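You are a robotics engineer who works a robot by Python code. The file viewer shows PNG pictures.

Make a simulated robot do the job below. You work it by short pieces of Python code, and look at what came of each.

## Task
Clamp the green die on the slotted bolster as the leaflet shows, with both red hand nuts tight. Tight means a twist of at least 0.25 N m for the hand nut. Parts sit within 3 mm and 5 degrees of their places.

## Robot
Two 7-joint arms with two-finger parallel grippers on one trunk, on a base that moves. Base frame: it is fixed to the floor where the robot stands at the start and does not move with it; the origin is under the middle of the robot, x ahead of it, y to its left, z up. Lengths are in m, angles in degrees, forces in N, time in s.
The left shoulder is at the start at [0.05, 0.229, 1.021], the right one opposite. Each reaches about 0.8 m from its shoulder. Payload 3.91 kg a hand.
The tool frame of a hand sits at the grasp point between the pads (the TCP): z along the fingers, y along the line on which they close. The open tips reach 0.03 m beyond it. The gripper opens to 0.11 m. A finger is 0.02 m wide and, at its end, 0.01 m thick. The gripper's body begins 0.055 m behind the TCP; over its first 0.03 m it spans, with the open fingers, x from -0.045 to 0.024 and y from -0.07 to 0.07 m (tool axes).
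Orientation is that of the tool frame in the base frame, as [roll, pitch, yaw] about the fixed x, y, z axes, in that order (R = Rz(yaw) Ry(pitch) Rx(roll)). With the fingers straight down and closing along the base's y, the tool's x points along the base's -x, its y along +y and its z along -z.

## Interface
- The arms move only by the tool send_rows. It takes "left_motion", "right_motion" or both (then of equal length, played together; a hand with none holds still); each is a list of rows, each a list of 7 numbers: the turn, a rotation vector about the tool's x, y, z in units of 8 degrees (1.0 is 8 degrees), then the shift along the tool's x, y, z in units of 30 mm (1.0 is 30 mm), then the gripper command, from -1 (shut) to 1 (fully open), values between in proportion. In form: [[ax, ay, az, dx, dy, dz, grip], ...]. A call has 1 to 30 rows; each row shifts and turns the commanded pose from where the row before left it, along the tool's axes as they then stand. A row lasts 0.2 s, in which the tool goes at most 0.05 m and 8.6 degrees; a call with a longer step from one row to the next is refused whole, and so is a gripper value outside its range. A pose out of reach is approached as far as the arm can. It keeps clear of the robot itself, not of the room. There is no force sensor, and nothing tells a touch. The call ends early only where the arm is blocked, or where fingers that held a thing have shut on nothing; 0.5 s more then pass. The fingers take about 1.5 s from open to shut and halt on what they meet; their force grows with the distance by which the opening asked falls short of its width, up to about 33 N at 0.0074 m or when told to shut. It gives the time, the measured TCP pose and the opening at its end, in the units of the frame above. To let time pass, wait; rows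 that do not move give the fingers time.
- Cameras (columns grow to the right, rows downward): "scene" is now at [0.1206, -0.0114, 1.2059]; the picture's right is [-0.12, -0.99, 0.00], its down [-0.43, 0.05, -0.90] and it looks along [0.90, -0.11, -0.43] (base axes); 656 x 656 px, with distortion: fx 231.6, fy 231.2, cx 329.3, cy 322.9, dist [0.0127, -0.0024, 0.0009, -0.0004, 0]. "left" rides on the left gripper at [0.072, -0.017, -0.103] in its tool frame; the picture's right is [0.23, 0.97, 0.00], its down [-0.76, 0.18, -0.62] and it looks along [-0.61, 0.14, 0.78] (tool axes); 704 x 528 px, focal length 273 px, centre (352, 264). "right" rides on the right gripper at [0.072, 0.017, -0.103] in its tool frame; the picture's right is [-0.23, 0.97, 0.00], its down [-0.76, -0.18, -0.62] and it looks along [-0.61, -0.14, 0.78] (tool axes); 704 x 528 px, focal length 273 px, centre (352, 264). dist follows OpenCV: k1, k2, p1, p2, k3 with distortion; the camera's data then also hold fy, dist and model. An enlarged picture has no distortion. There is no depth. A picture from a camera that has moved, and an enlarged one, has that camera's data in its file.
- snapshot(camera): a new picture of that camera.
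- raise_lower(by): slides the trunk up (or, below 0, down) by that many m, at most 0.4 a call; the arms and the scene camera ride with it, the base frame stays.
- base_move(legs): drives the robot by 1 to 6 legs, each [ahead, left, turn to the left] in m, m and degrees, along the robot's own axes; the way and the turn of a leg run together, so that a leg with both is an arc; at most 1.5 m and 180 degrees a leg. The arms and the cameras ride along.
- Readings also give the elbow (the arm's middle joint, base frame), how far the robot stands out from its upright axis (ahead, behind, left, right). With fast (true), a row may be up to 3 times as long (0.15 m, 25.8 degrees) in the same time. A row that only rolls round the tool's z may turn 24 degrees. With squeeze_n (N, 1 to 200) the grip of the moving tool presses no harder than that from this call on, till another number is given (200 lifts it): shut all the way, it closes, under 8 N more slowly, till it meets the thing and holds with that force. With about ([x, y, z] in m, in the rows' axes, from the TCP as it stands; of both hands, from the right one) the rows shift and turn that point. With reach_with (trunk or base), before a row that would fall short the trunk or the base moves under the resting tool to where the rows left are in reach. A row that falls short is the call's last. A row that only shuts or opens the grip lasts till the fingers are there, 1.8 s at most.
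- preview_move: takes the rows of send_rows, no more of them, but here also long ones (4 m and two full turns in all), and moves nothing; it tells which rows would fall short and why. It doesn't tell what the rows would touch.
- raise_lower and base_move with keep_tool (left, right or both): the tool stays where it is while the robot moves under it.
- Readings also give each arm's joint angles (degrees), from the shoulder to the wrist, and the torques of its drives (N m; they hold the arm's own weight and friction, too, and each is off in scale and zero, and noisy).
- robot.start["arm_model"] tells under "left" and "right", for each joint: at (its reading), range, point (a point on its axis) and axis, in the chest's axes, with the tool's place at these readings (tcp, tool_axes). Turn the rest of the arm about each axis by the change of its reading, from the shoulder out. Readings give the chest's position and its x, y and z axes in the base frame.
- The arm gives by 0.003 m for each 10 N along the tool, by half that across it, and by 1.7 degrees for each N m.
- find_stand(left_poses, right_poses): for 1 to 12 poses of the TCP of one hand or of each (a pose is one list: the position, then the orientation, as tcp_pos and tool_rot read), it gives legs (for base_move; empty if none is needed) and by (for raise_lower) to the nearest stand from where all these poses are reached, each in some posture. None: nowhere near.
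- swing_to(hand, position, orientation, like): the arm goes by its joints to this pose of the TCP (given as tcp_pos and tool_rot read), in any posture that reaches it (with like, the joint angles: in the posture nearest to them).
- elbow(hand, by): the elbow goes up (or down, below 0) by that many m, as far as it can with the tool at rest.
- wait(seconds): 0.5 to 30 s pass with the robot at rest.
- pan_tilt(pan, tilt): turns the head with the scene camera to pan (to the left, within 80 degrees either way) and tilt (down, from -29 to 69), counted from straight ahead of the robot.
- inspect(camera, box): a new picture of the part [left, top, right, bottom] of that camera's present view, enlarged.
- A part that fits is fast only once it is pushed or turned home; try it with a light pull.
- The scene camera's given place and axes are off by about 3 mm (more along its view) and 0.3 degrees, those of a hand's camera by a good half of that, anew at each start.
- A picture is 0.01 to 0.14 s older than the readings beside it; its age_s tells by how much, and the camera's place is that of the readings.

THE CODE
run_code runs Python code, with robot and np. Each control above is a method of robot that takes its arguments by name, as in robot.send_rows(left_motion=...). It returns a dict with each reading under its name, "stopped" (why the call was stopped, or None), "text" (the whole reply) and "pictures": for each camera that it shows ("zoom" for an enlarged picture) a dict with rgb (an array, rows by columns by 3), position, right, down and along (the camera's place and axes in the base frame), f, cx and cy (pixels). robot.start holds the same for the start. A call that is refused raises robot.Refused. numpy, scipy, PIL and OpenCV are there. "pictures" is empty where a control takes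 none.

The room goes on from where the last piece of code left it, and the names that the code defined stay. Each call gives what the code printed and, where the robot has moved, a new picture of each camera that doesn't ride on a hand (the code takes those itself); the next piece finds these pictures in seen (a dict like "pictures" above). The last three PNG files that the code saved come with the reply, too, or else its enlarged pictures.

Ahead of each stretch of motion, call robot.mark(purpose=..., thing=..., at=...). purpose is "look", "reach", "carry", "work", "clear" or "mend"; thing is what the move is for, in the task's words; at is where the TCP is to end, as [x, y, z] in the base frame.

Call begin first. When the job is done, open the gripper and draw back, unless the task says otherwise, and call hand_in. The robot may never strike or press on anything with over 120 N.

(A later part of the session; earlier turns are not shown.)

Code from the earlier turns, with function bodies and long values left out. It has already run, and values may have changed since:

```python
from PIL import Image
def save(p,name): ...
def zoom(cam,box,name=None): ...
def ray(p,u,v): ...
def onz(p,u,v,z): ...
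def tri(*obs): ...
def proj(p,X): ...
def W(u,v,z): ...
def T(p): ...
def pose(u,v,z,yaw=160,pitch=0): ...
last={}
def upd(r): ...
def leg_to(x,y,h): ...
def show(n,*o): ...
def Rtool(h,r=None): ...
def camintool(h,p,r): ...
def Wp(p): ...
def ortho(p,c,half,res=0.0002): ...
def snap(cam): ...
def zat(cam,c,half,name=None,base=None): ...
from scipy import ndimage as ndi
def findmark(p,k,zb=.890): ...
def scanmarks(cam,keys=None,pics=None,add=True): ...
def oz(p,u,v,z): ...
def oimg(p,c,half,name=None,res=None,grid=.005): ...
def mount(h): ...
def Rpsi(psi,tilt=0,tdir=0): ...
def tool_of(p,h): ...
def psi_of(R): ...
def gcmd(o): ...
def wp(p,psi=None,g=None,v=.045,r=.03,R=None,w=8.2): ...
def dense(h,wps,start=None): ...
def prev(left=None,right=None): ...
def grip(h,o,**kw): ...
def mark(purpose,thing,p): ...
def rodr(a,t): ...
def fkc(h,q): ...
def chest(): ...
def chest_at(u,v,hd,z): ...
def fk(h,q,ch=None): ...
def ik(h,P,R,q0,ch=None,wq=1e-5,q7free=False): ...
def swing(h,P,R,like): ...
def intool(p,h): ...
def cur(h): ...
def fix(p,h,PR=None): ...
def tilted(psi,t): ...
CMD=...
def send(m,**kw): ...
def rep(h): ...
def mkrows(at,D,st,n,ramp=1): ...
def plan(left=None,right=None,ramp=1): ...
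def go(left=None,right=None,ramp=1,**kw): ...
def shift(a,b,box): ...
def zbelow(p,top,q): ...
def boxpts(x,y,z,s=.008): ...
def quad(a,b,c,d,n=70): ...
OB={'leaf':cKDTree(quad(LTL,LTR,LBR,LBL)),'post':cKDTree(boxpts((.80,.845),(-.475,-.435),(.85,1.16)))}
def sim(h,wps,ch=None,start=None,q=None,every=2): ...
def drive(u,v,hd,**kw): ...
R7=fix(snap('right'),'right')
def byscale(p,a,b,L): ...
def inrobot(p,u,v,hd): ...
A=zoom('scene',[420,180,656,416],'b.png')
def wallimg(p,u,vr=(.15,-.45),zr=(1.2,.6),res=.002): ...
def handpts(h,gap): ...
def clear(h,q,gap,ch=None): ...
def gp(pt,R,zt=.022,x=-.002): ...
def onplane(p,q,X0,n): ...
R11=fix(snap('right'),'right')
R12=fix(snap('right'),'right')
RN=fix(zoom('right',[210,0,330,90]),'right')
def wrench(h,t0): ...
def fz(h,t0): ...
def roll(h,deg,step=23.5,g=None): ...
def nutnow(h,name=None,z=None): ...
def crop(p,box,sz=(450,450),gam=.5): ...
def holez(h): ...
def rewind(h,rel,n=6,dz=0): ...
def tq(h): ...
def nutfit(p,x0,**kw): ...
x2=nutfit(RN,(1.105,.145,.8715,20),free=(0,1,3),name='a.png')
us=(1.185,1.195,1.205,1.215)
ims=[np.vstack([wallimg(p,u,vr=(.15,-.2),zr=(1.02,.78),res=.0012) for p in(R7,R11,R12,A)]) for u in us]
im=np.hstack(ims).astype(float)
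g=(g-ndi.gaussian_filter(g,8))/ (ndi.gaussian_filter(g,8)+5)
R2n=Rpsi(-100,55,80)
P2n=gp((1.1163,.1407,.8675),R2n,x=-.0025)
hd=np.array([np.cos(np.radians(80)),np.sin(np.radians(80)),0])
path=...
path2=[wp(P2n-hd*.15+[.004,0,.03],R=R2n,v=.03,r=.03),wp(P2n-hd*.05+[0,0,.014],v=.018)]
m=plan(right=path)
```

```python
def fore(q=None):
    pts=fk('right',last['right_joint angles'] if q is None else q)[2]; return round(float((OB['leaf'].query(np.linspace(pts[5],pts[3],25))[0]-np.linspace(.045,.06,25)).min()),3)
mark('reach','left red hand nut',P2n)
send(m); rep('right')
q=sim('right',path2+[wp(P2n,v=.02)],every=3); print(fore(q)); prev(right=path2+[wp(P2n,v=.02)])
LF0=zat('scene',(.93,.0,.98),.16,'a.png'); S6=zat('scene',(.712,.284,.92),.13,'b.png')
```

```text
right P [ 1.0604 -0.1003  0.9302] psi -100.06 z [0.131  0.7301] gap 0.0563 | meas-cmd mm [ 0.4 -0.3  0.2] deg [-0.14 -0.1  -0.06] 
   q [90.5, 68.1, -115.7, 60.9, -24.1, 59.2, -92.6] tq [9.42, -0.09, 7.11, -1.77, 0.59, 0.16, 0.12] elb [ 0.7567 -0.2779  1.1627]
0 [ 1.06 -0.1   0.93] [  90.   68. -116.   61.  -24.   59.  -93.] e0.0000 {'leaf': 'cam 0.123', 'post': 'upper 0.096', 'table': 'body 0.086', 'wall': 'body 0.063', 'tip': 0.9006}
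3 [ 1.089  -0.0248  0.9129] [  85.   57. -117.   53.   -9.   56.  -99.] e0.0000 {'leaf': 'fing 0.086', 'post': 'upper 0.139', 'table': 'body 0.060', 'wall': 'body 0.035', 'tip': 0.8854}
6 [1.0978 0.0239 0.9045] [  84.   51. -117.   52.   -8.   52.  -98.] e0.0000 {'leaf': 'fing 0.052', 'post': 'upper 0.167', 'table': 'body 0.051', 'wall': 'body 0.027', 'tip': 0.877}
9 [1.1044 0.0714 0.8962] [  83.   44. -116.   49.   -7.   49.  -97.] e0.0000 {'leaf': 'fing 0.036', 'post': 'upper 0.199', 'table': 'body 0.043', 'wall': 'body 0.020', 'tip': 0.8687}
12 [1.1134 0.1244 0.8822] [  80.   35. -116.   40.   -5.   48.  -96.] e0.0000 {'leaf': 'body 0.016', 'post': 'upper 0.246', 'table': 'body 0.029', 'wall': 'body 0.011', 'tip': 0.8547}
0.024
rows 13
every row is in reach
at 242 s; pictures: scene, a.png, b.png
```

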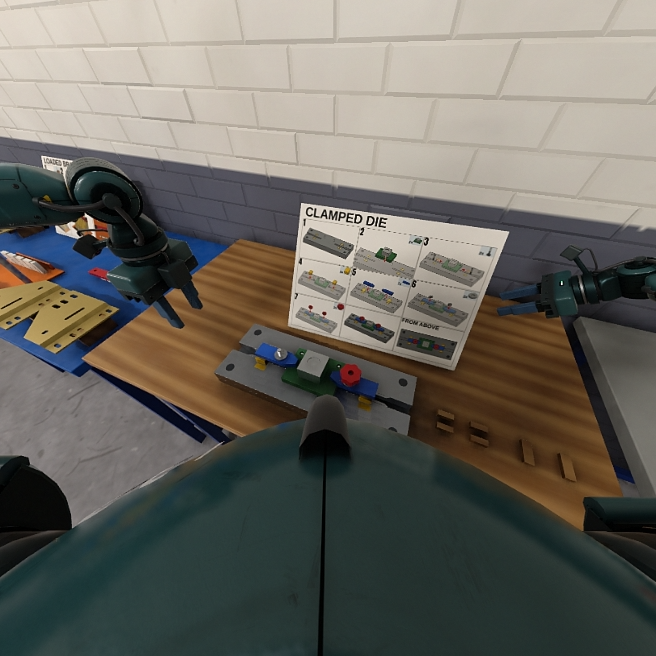

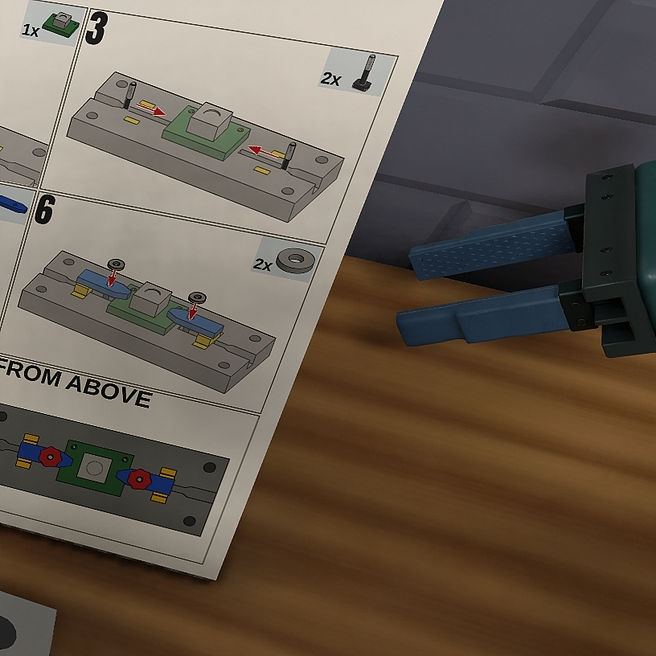

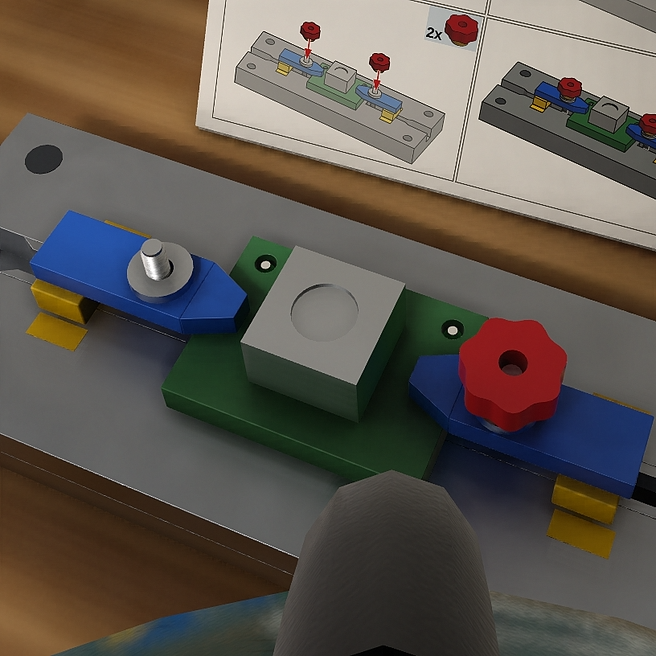

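```python
go(right=path2,ramp=2); print(clear('right',last['right_joint angles'],.056),fore())
R13=fix(snap('right'),'right'); save(R13,'a.png'); RN9=fix(zat('right',(1.116,.141,.87),.03),'right'); x2=nutfit(RN9,(1.116,.141,.872,40),name='b.png')
LF1=zat('scene',(.93,.0,.98),.16,'c.png')
```

```text
right P [1.1055 0.0757 0.8968] psi -99.79 z [0.1383 0.8059] gap 0.0563 | meas-cmd mm [0.8 0.6 0.6] deg [-0.13  0.1   0.21] 
   q [79.8, 44.2, -109.3, 47.4, -13.4, 49.7, -93.5] tq [13.76, 2.09, 6.43, -1.49, 0.63, 0.16, 0.09] elb [ 0.8149 -0.17    1.127 ]
{'leaf': 'fing 0.036', 'post': 'upper 0.200', 'table': 'body 0.043', 'wall': 'body 0.019', 'tip': 0.8687} 0.067
nut [1.1172 0.1454 0.8684] lobe 39.9 tilt [0. 0.]  n 510 med 0.06
at 245 s; pictures: scene, a.png, b.png, c.png
```

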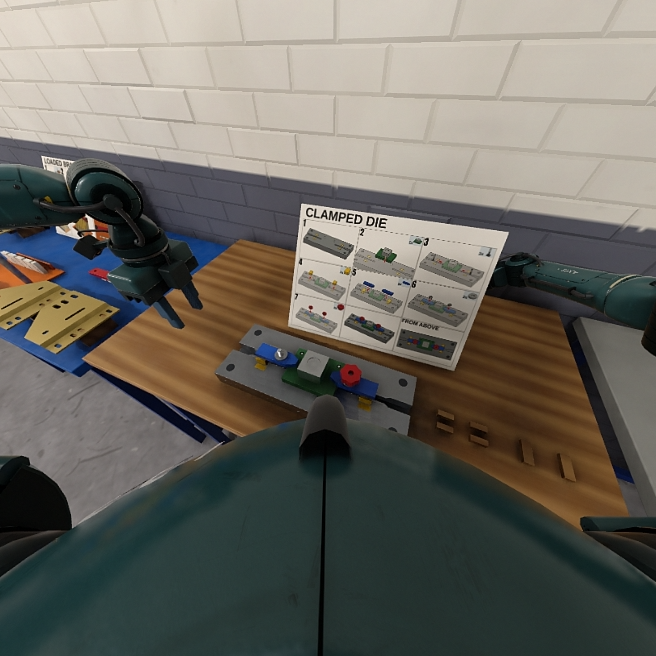

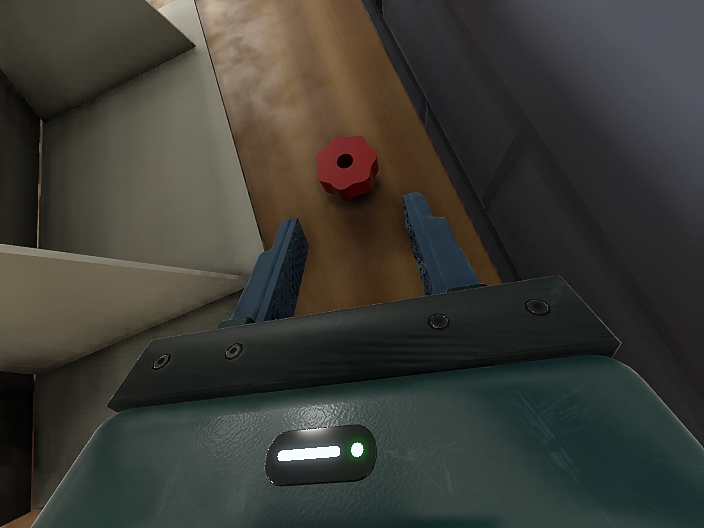

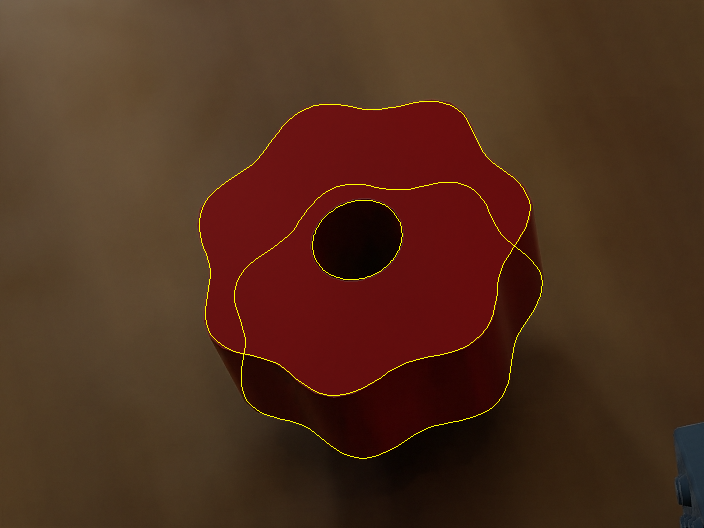

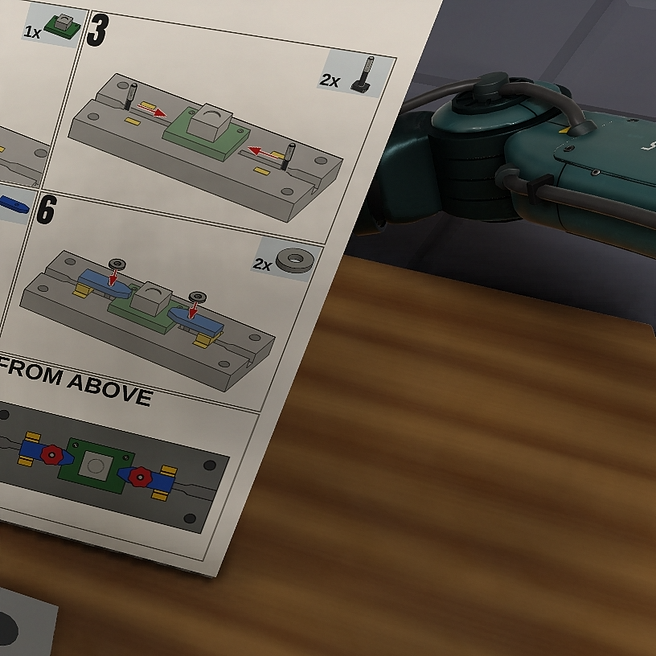

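```python
R2n=Rpsi(-100.8,55.5,79.2); P2n=gp((1.1164,.1448,.8625),R2n,zt=.0235,x=-.0025); print(P2n)
q,e=ik('right',P2n,R2n,last['right_joint angles']); print(clear('right',q,.054),fore(q))
go(right=[wp(P2n,R=R2n,v=.008)]); print(clear('right',last['right_joint angles'],.056),fore())
RN10=fix(zoom('right',[260,150,460,300]),'right'); x2=nutfit(RN10,(1.117,.145,.869,40),name='b.png'); P,R=RN10['PR']; print(R.T@(x2[:3]-[0,0,.0073]-P))
LF1=zat('scene',(.93,.0,.98),.16,'c.png'); save(snap('right'),'a.png')
```

```text
[1.113  0.1272 0.8779]
{'leaf': 'body 0.012', 'post': 'upper 0.244', 'table': 'body 0.024', 'wall': 'body 0.012', 'tip': 0.8506} 0.024
right P [1.1143 0.1265 0.8787] psi -100.72 z [0.1541 0.8105] gap 0.0563 | meas-cmd mm [ 1.2 -0.7  0.8] deg [ 0.08 -0.08  0.08] 
   q [76.4, 35.5, -107.0, 39.6, -12.8, 47.7, -93.1] tq [14.03, 1.88, 5.83, -1.6, 0.7, 0.2, 0.04] elb [ 0.8261 -0.1244  1.1044]
{'leaf': 'body 0.013', 'post': 'upper 0.244', 'table': 'body 0.024', 'wall': 'body 0.011', 'tip': 0.851} 0.024
nut [1.117  0.1428 0.8687] lobe 39.6 tilt [0. 0.]  n 412 med 0.17
[-0.005  -0.0004  0.0234]
at 247 s; pictures: scene, b.png, c.png, a.png
```

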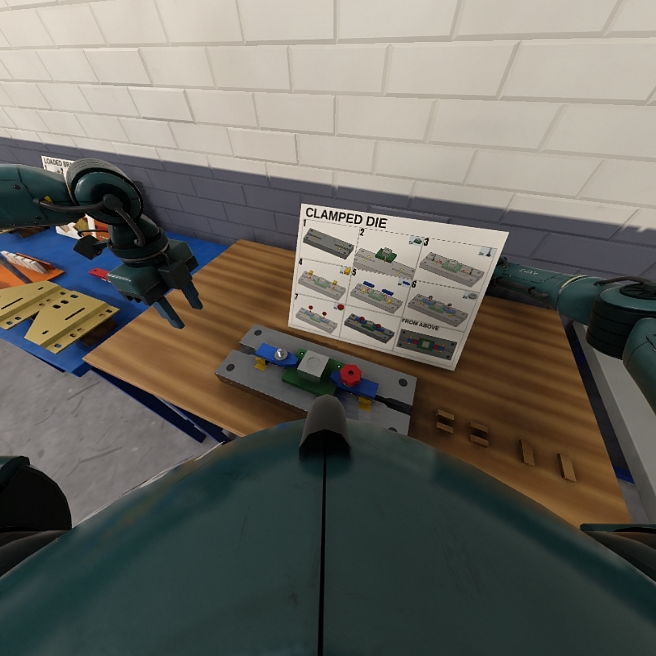

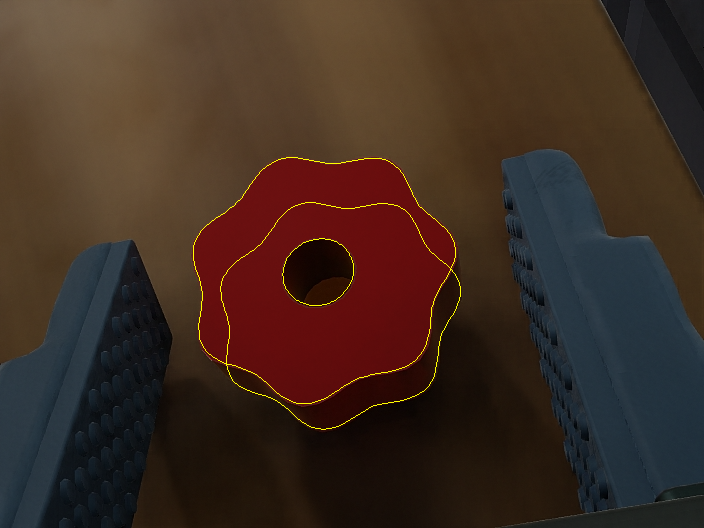

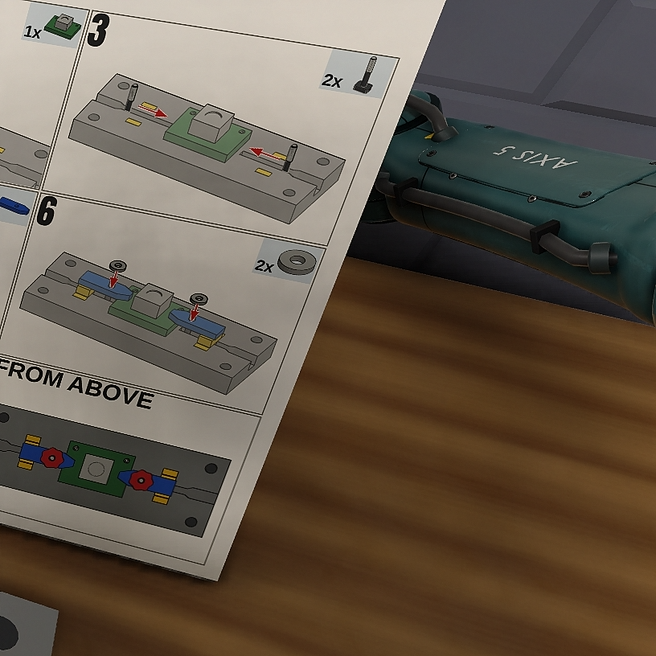

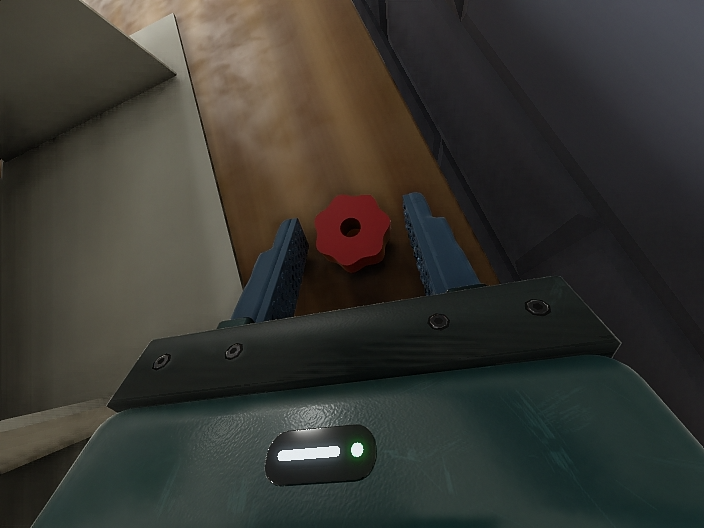

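```python
grip('right',0); rep('right')
RN11=fix(zoom('right',[260,150,460,300]),'right'); x2=nutfit(RN11,(1.117,.143,.869,40),name='a.png'); P,R=RN11['PR']; NT=R.T@(x2[:3]-P); print(NT)
mark('carry','left red hand nut',(.719,.344,.9565))
out=[wp(P2n+[0,-.004,.012],v=.008,r=.008),wp(P2n-hd*.06+[0,0,.022],v=.015),wp(P2n-hd*.15+[.004,0,.035],v=.025),wp((1.06,-.10,.94),v=.03,r=.04)]
R3n=Rpsi(-62,55.5,118)
path=[wp((.90,-.085,1.0),R=Rpsi(-95,55.5,85),r=.05,v=.04),wp((.77,.06,1.02),R=Rpsi(-66,55.5,114),r=.06,v=.04),wp((.724,.30,1.01),R=R3n,v=.04)]
sim('right',out+path,every=2); m=plan(right=out+path); print(len(m['right_motion'])); print(robot.preview_move(**m)['text'])
```

```text
right gap 0.037
right P [1.1142 0.1266 0.8787] psi -100.73 z [0.1542 0.8106] gap 0.037 | meas-cmd mm [ 1.1 -0.6  0.8] deg [ 0.08 -0.08  0.07] 
   q [76.4, 35.5, -107.0, 39.7, -12.8, 47.6, -93.1] tq [14.04, 1.58, 5.64, -1.95, 0.68, 0.2, 0.07] elb [ 0.8261 -0.1244  1.1044]
nut [1.1166 0.1431 0.8677] lobe 39.6 tilt [0. 0.]  n 287 med 0.35
[ 0.0004 -0.0007  0.0199]
0 [1.113  0.1272 0.8779] [  76.   36. -107.   40.  -13.   47.  -93.] e0.0000 {'leaf': 'body 0.012', 'post': 'upper 0.243', 'table': 'body 0.024', 'wall': 'body 0.012', 'tip': 0.8506}
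2 [1.112  0.1177 0.8907] [  78.   39. -107.   44.  -15.   47.  -91.] e0.0000 {'leaf': 'body 0.018', 'post': 'upper 0.229', 'table': 'body 0.037', 'wall': 'body 0.013', 'tip': 0.8634}
4 [1.1067 0.0896 0.896 ] [  79.   43. -107.   48.  -15.   47.  -92.] e0.0000 {'leaf': 'body 0.029', 'post': 'upper 0.204', 'table': 'body 0.042', 'wall': 'body 0.018', 'tip': 0.8687}
6 [1.1012 0.0565 0.9015] [  79.   48. -107.   51.  -15.   49.  -93.] e0.0000 {'leaf': 'body 0.054', 'post': 'upper 0.179', 'table': 'body 0.048', 'wall': 'body 0.024', 'tip': 0.8742}
8 [1.0948 0.0089 0.9086] [  80.   54. -107.   53.  -15.   52.  -95.] e0.0000 {'leaf': 'body 0.080', 'post': 'upper 0.151', 'table': 'body 0.055', 'wall': 'body 0.030', 'tip': 0.8813}
10 [ 1.0831 -0.0404  0.9198] [  81.   61. -107.   56.  -16.   56.  -96.] e0.0000 {'leaf': 'body 0.095', 'post': 'upper 0.122', 'table': 'body 0.066', 'wall': 'body 0.042', 'tip': 0.8925}
12 [ 1.0594 -0.0864  0.9377] [  83.   69. -107.   62.  -19.   59.  -96.] e0.0000 {'leaf': 'body 0.117', 'post': 'upper 0.093', 'table': 'body 0.084', 'wall': 'body 0.066', 'tip': 0.9104}
14 [ 0.998  -0.0942  0.9632] [  86.   82. -105.   81.  -27.   56.  -90.] e0.0000 {'leaf': 'fing 0.094', 'post': 'fore 0.073', 'table': 'body 0.109', 'wall': 'body 0.125', 'tip': 0.936}
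16 [ 0.926  -0.0857  0.9899] [  88.   94. -102.  100.  -35.   55.  -82.] e0.0000 {'leaf': 'fing 0.061', 'post': 'fore 0.079', 'table': 'body 0.136', 'wall': 'body 0.195', 'tip': 0.9626}
18 [ 0.8663 -0.0474  1.0052] [  89.   98. -101.  112.  -39.   56.  -79.] e0.0000 {'leaf': 'fing 0.060', 'post': 'fore 0.099', 'table': 'body 0.151', 'wall': 'body 0.245', 'tip': 0.9779}
20 [0.8146 0.0103 1.0131] [  90.   93. -100.  121.  -41.   55.  -76.] e0.0000 {'leaf': 'body 0.065', 'post': 'upper 0.107', 'table': 'body 0.159', 'wall': 'body 0.276', 'tip': 0.9859}
22 [0.7728 0.073  1.0181] [  90.   83. -100.  126.  -44.   52.  -71.] e0.0000 {'leaf': 'body 0.083', 'post': 'upper 0.082', 'table': 'body 0.164', 'wall': 'body 0.304', 'tip': 0.9908}
24 [0.7533 0.1471 1.0164] [  90.   69. -100.  128.  -51.   41.  -58.] e0.0000 {'leaf': 'body 0.095', 'post': 'upper 0.093', 'table': 'body 0.162', 'wall': 'body 0.322', 'tip': 0.9891}
26 [0.7387 0.2235 1.0132] [ 89.  53. -99. 124. -60.  34. -45.] e0.0000 {'leaf': 'body 0.101', 'post': 'upper 0.156', 'table': 'body 0.159', 'wall': 'upper 0.319', 'tip': 0.9859}
28 [0.724 0.3   1.01 ] [ 88.  38. -98. 116. -67.  31. -35.] e0.0000 {'leaf': 'body 0.107', 'post': 'upper 0.236', 'table': 'body 0.156', 'wall': 'upper 0.290', 'tip': 0.9827}
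29
every row is in reach
at 248 s; pictures: scene, a.png
```

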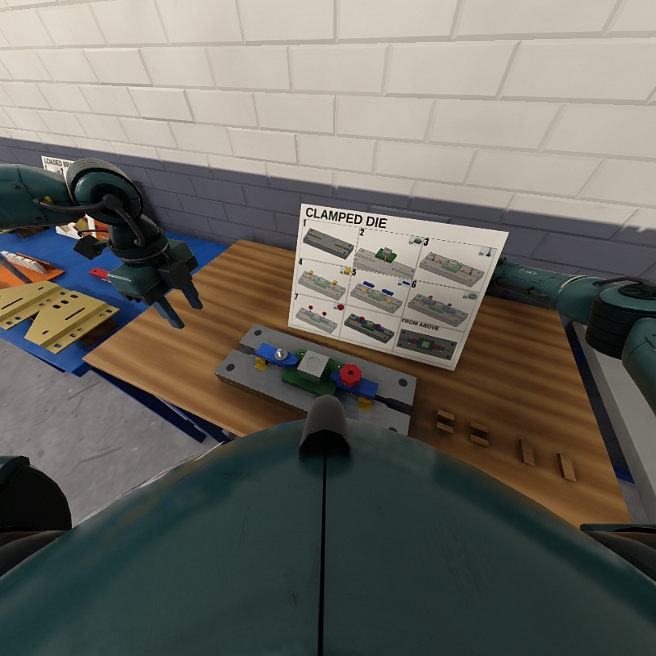

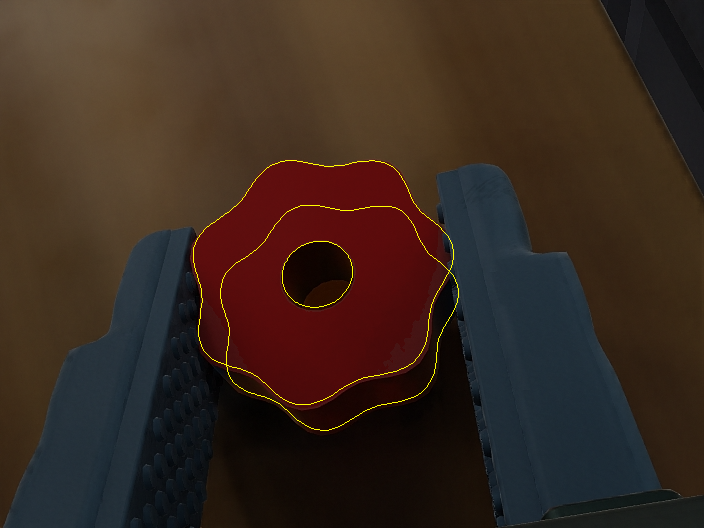

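```python
path[-1]=wp((.745,.294,.995),R=R3n,v=.04)
m=plan(right=out+path); t=robot.preview_move(**m)['text']; print(len(m['right_motion']),t); assert 'every row' in t
send(m); rep('right')
RN12=fix(zoom('right',[250,90,490,290],'a.png'),'right'); R14=fix(snap('right'),'right'); save(R14,'b.png'); LF1=zat('scene',(.93,.0,.98),.16,'c.png')
```

```text
29 every row is in reach
right P [0.744  0.2945 0.9953] psi -61.83 z [-0.3865  0.7267] gap 0.037 | meas-cmd mm [-1.   0.5  0.3] deg [ 0.02 -0.26  0.17] 
   q [94.9, 37.1, -109.1, 112.5, -50.9, 26.1, -51.1] tq [11.0, 0.57, 7.99, 0.37, 0.33, -0.35, 0.1] elb [ 0.8336 -0.1302  1.1886]
at 254 s; pictures: scene, a.png, b.png, c.png
```

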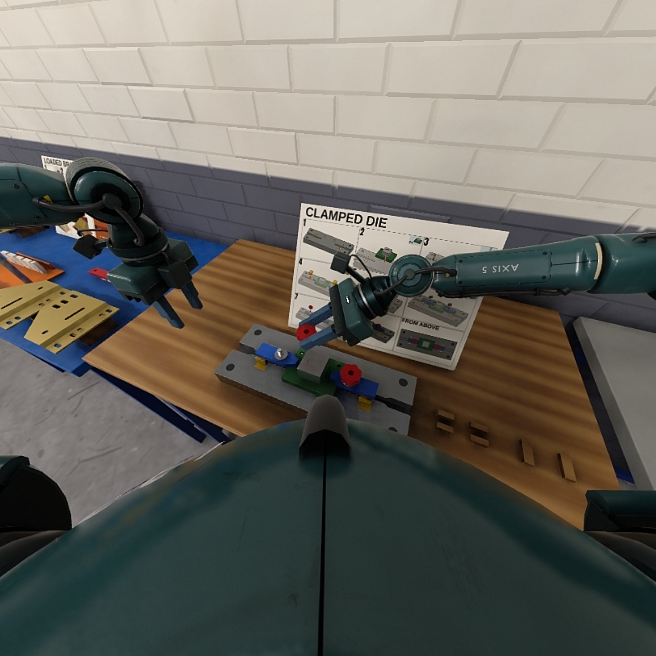

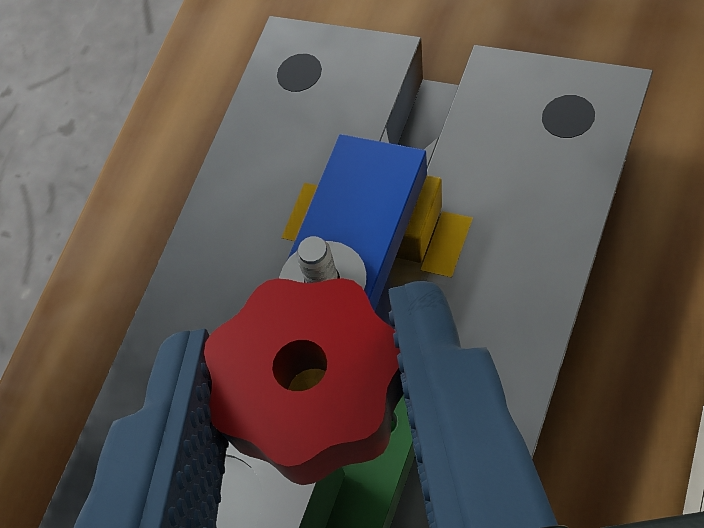

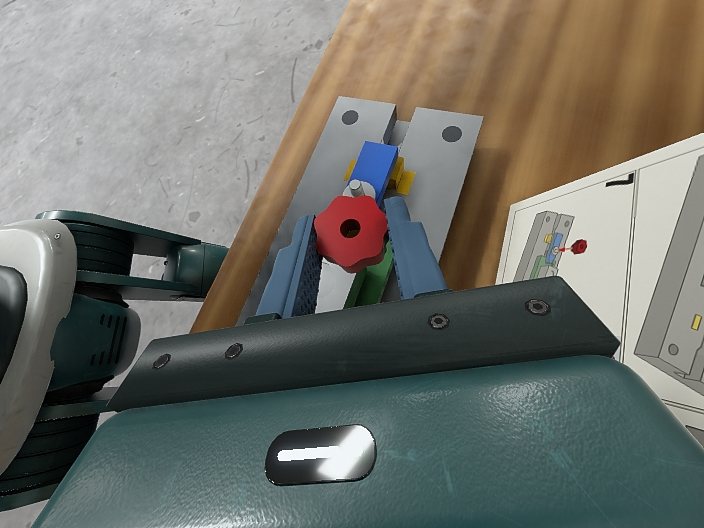

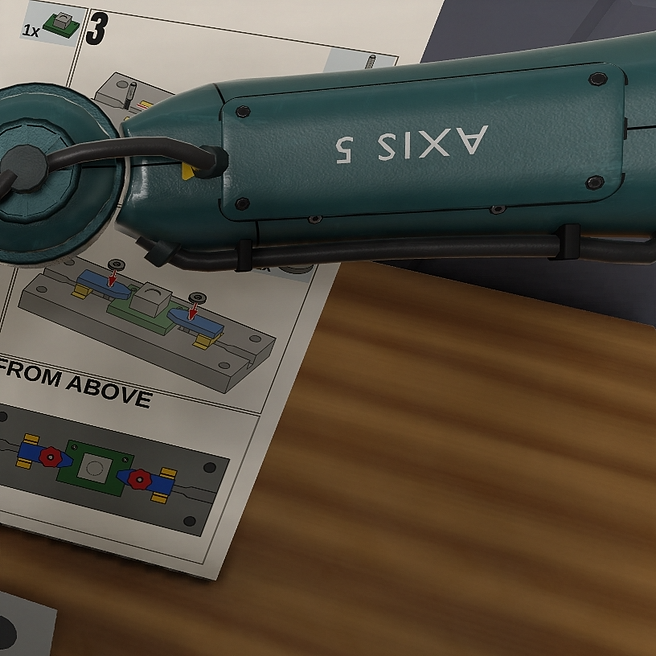

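```python
a_,b_=byscale(RN12,(299.5,73),(568.5,116.5),.104); print(a_,b_)
x2=nutfit(RN12,(.736,.31,.985,78),name='a.png'); P,R=RN12['PR']; print(R.T@(x2[:3]-P)); nutfit(RN12,x2[:4],free=(0,1,2,3,4,5))
nh=oz(RN12,300,365.5,x2[2]); bolt=oz(RN12,312,249.5,a_[2]+.0503); d=bolt-nh; print(nh,bolt,d)
Pc=CMD['right'][0]+[d[0],d[1],0]; print(Pc)
go(right=[wp((Pc[0],Pc[1],.982),v=.02,r=.006),wp((Pc[0],Pc[1],.971),v=.005)])
t0=np.array(last['right_joint torques'])
RN13=fix(zoom('right',[250,90,490,290],'b.png'),'right'); S6=zat('scene',(.712,.36,.94),.04,'c.png')
```

```text
[0.6591 0.4584 0.8878] [0.7631 0.4587 0.8878]
nut [0.7323 0.3125 0.9766] lobe 28.7 tilt [0. 0.]  n 210 med 0.51
[-0.0032 -0.0019  0.0282]
nut [0.7337 0.3126 0.9764] lobe 31.6 tilt [-0.8  8.7]  n 210 med 0.32
[0.7333 0.3112 0.9766] [0.7112 0.3585 0.9381] [-0.0221  0.0473 -0.0385]
[0.7229 0.3413 0.995 ]
right P [0.7233 0.3419 0.9709] psi -61.91 z [-0.3853  0.7273] gap 0.037 | meas-cmd mm [ 0.4  0.6 -0.1] deg [ 0.02 -0.27  0.09] 
   q [93.5, 26.6, -111.7, 107.6, -54.0, 19.6, -46.5] tq [11.32, 0.74, 8.25, 0.21, 0.24, -0.38, 0.04] elb [ 0.8381 -0.0774  1.1829]
at 255 s; pictures: scene, a.png, b.png, c.png
```

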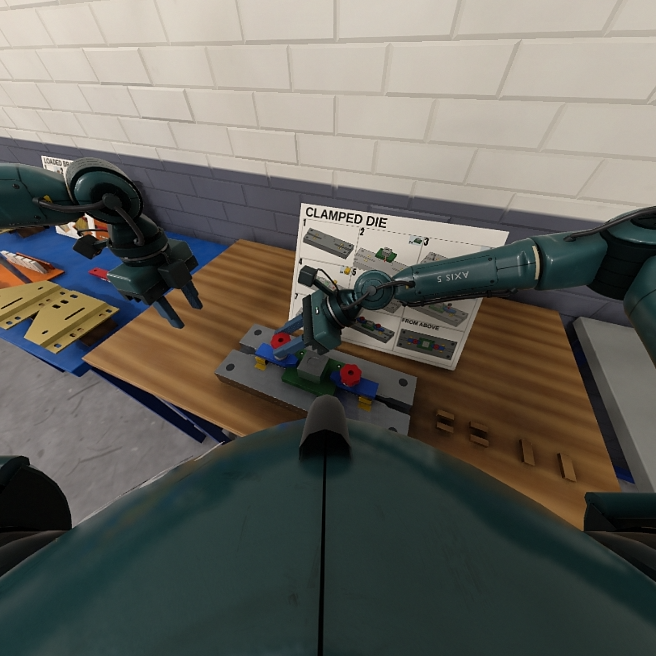

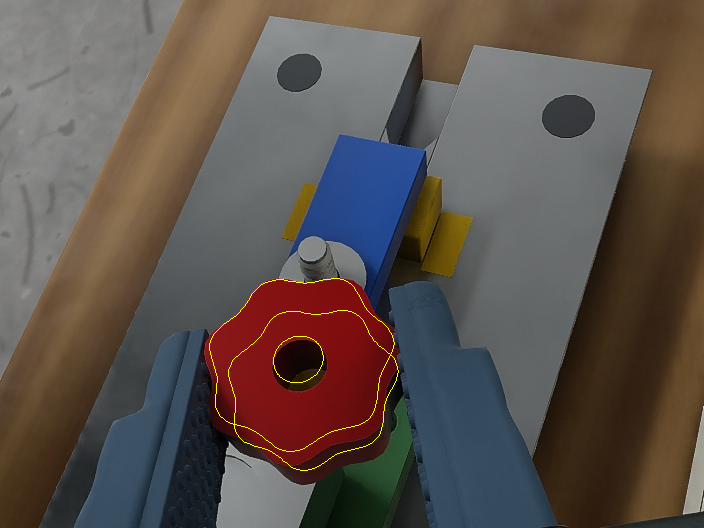

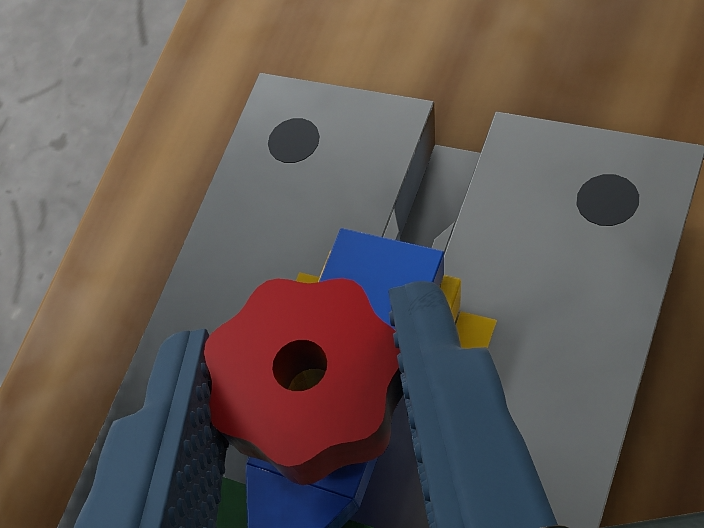

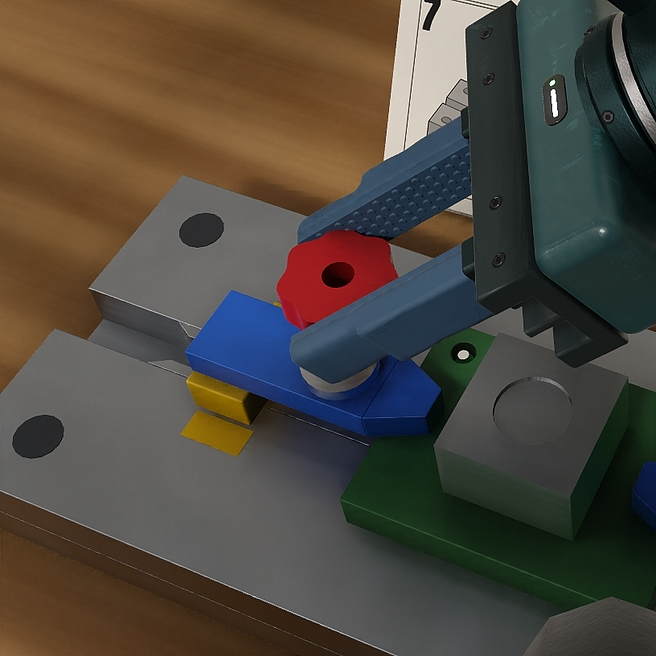

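```python
nh=oz(RN12,300,365.5,.9953-.010); d=bolt-nh; print('target cmd',np.array([.745,.294])+d[:2],'now',CMD['right'][0])
a2,b2=byscale(RN13,(294,140),(608,200),.104); print(a2,b2); bolt2=bolt+((a2+b2)-(a_+b_))/2; nh2=oz(RN13,300,365.5,.9709-.010); print(bolt2,nh2,bolt2-nh2)
print('scene hole',oz(S6,338,274,.9671),'pin',oz(S6,463.5,354,.905),'dFL',findmark(S6,'dFL')[0],'dBL',findmark(S6,'dBL')[0])
print('bolt rel. spots',bolt-(a_+b_)/2)
```

```text
target cmd [0.7199 0.3443] now [0.7229 0.3413 0.971 ]
[0.6594 0.4586 0.8872] [0.7634 0.4585 0.8872]
[0.7114 0.3585 0.9375] [0.7156 0.3555 0.9609] [-0.0041  0.0029 -0.0234]
scene hole [0.7175 0.3557 0.9671] pin [0.7409 0.328  0.905 ] dFL [0.6602 0.46   0.89  ] dBL [0.7642 0.4601 0.89  ]
bolt rel. spots [ 0.0001 -0.1001  0.0503]
at 255 s; pictures: none, as the robot has not moved
```

```python
Pc=CMD['right'][0]+[-.0043,.0033,0]
go(right=[wp(CMD['right'][0]+[-.001,.001,.002],v=.003,r=.001),wp((Pc[0],Pc[1],.973),v=.003)])
t0=np.array(last['right_joint torques'])
RN13=fix(zoom('right',[250,90,490,290],'b.png'),'right'); S6=zat('scene',(.712,.36,.94),.04,'c.png'); L12=fix(zat('left',(.712,.36,.94),.03,'a.png'),'left')
```

```text
right P [0.719  0.3447 0.9724] psi -61.83 z [-0.3861  0.7265] gap 0.037 | meas-cmd mm [ 0.4  0.1 -0.6] deg [ 0.   -0.3   0.17] 
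   q [94.3, 25.7, -112.2, 107.9, -54.2, 18.8, -45.4] tq [10.94, -0.17, 8.33, -0.34, 0.23, -0.44, 0.07] elb [ 0.839  -0.0711  1.1848]
at 256 s; pictures: scene, b.png, c.png, a.png
```

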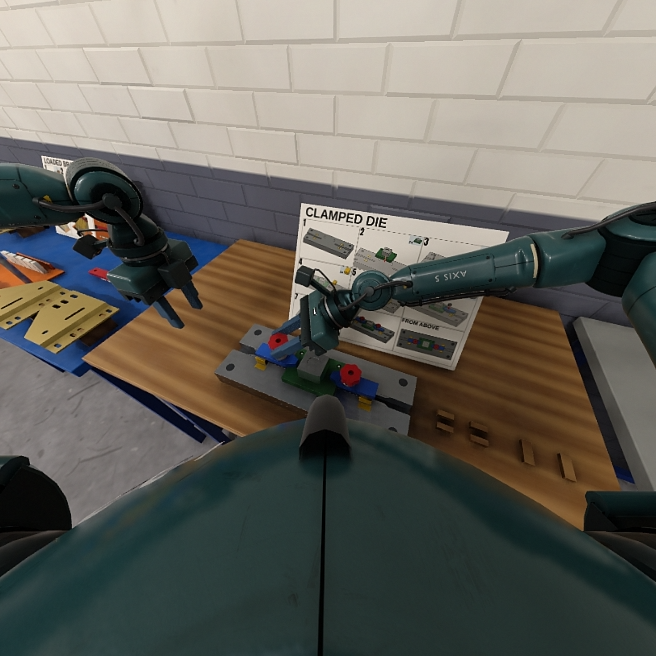

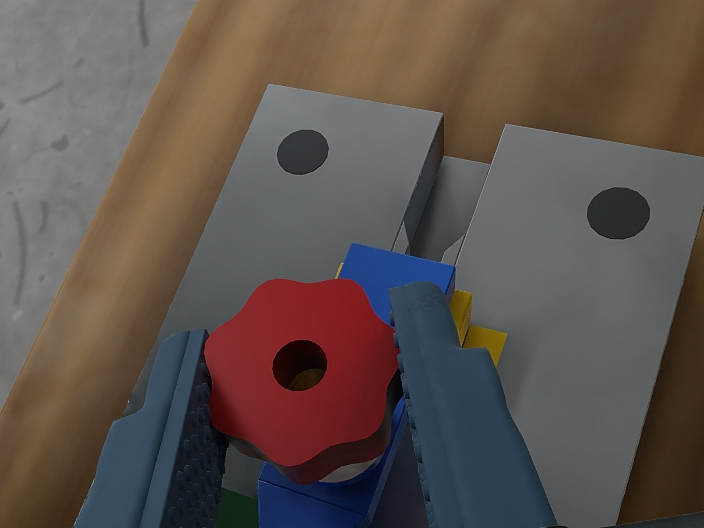

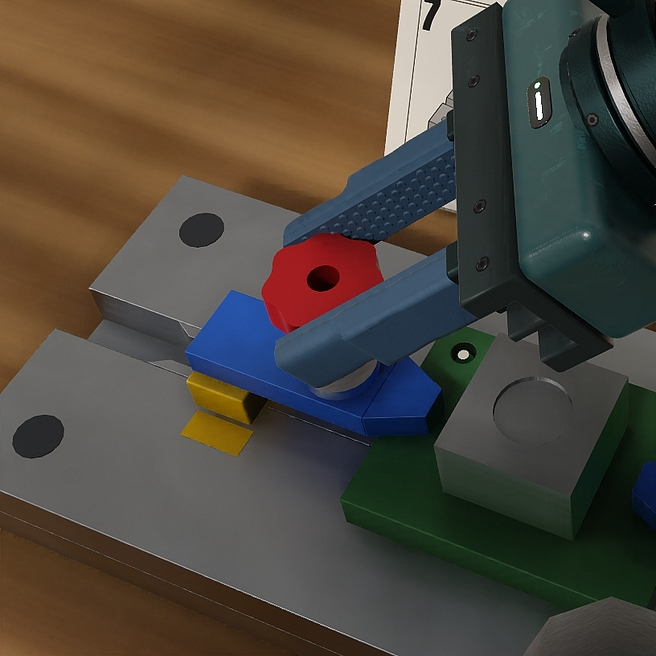

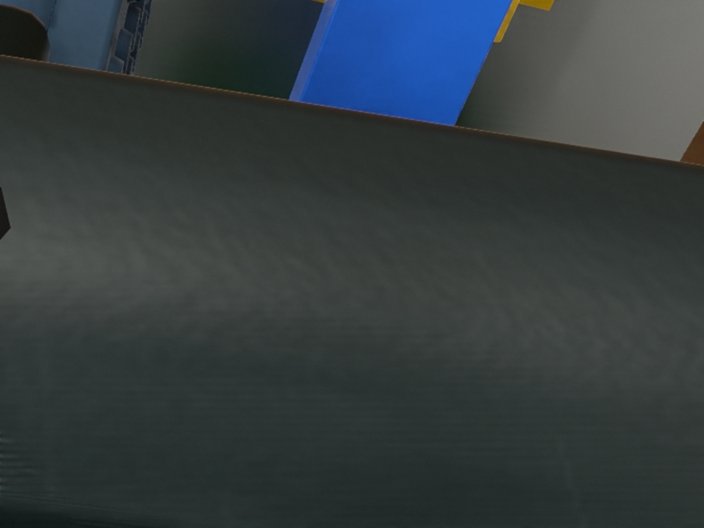

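```python
a2,b2=byscale(RN13,(302.5,152),(618.5,213),.104); bolt2=bolt+((a2+b2)-(a_+b_))/2; nh2=oz(RN13,300,365.5,.9724-.010); d1=bolt2-nh2; print(d1)
sh=oz(S6,323,278,.968); d2=np.array([.7123,.35995,0])-sh; print(sh,d2)
d=(d1+d2)/2; Pc=CMD['right'][0]+[d[0],d[1],0]
go(right=[wp((Pc[0],Pc[1],.9715),v=.002,r=0),wp((Pc[0],Pc[1],.965),v=.002)]); f=fz('right',t0); print('Fz',f)
if f<2:
    go(right=[wp((Pc[0],Pc[1],.9565),v=.002)]); print('Fz',fz('right',t0))
RN14=fix(zoom('right',[250,90,490,290],'b.png'),'right'); S6=zat('scene',(.712,.36,.94),.04,'c.png')
```

```text
[-0.0002 -0.     -0.0247]
[0.7137 0.3589 0.968 ] [-0.0014  0.001  -0.968 ]
right P [0.7178 0.3451 0.9683] psi -61.87 z [-0.3867  0.7303] gap 0.037 | meas-cmd mm [0.  0.  3.3] deg [ 0.36 -0.2   0.14] 
   q [93.4, 25.6, -112.3, 107.6, -54.5, 18.2, -45.8] tq [8.93, 0.39, 5.65, -0.82, -0.03, 0.15, 0.03] elb [ 0.8407 -0.0729  1.1816]
Fz 6.210516428681104
at 258 s; pictures: scene, b.png, c.png
```

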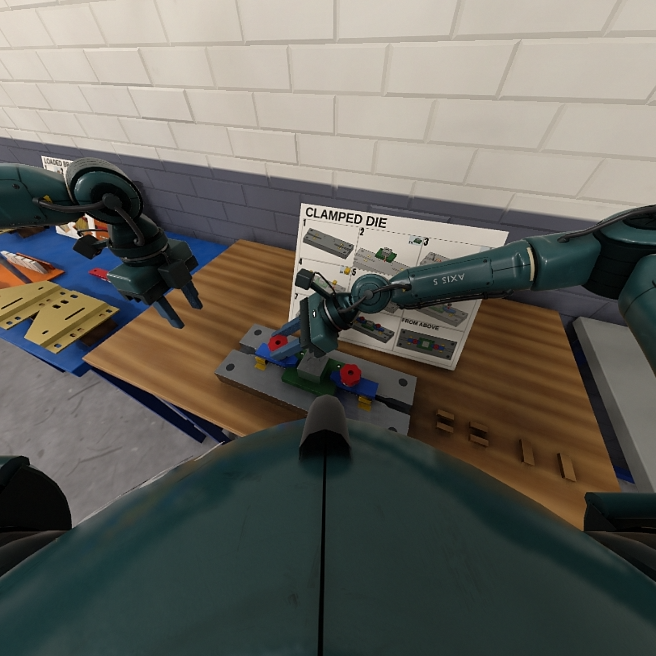

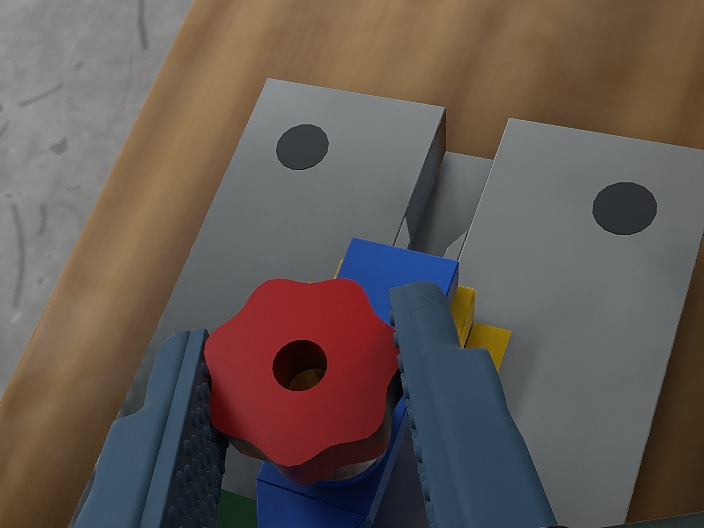

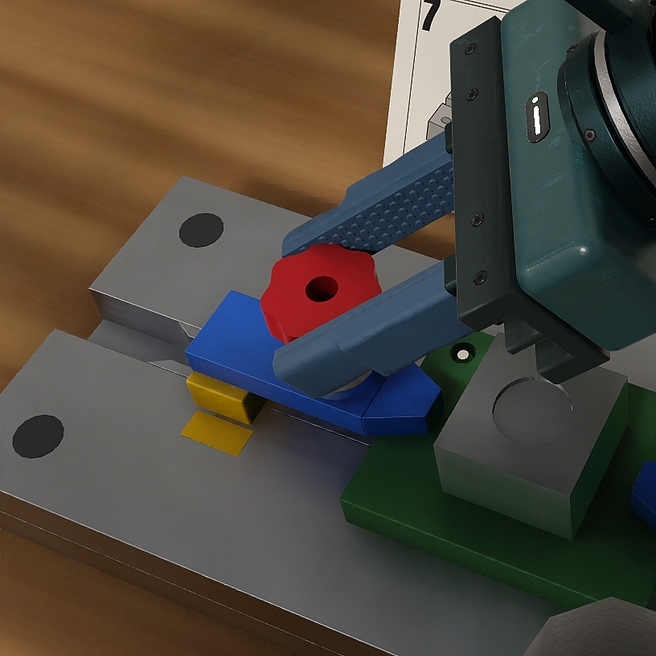

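```python
print('scene hole',oz(S6,321.5,289,.964),'pin',oz(S6,462.5,354,.905))
HH=holez('right'); Image.fromarray(crop(HH,(250,110,450,310),(600,600))).save('a.png')
P,R=RN14['PR']; n3=oz(RN14,300,365.5,P[2]-.010); zb_=P[2]-.010-.074; s1,s2=oz(RN14,302,147,zb_),oz(RN14,625,208,zb_); print(n3,s1,s2,np.linalg.norm(s1-s2),(s1+s2)/2+[0,-.099,0]-n3)
h1,h2=oz(RN14,353,237.5,zb_+.027),oz(RN14,460,261,zb_+.027); print('heel',h1,h2,(h1+h2)/2+[0,-.0535,0]-n3)
zb0=zb_+.0005; h1,h2=oz(RN12,340,134.5,zb0+.027),oz(RN12,427,150,zb0+.027); bb=oz(RN12,312,249.5,zb0+.05); print('earlier bolt-heel',bb-(h1+h2)/2,bb, bb-(oz(RN12,299.5,73,zb0)+oz(RN12,568.5,116.5,zb0))/2)
```

```text
scene hole [0.7121 0.3592 0.964 ] pin [0.7409 0.3283 0.905 ]
[0.71   0.3588 0.9583] [0.6569 0.4609 0.8843] [0.7631 0.4613 0.8843] 0.10617537458660667 [-0.      0.0033 -0.074 ]
heel [0.6948 0.416  0.9113] [0.7254 0.4161 0.9113] [ 0.0001  0.0037 -0.047 ]
earlier bolt-heel [-0.0001 -0.0562  0.023 ] [0.7098 0.3603 0.9348] [-0.0003 -0.1009  0.05  ]
at 258 s; pictures: a.png
```

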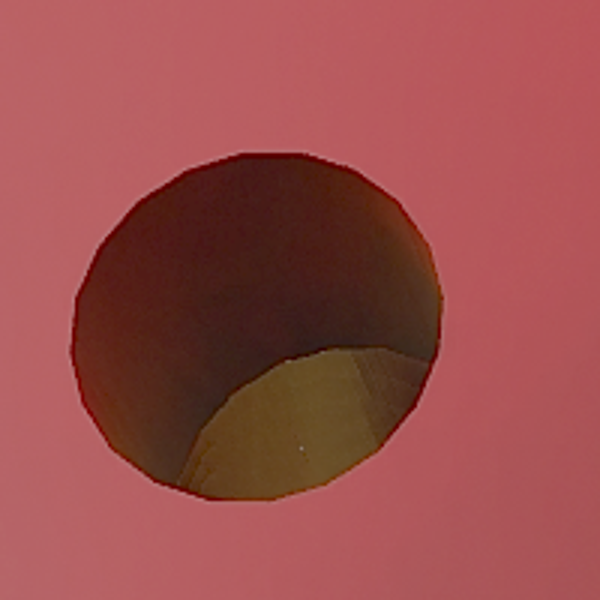

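```python
Pc=Pc+[-.0003,.0014,0]
go(right=[wp((Pc[0],Pc[1]-.001,.968),v=.003,r=0),wp((Pc[0],Pc[1],.968),v=.001,r=0),wp((Pc[0],Pc[1],.9645),v=.0015)]); f=fz('right',t0); print('Fz',f)
if f<2:
    go(right=[wp((Pc[0],Pc[1],.9565),v=.002)]); print('Fz',fz('right',t0))
RN14=fix(zoom('right',[250,90,490,290],'b.png'),'right'); S6=zat('scene',(.712,.36,.94),.04,'c.png')
```

```text
right P [0.7178 0.3457 0.9673] psi -61.86 z [-0.3872  0.7311] gap 0.037 | meas-cmd mm [ 0.3 -0.8  2.8] deg [ 0.44 -0.15  0.14] 
   q [93.2, 25.5, -112.2, 107.5, -54.6, 18.1, -45.8] tq [8.39, 0.08, 4.69, -0.78, -0.15, 0.31, 0.02] elb [ 0.8414 -0.0668  1.1811]
Fz 8.234636026212028
at 259 s; pictures: scene, b.png, c.png
```

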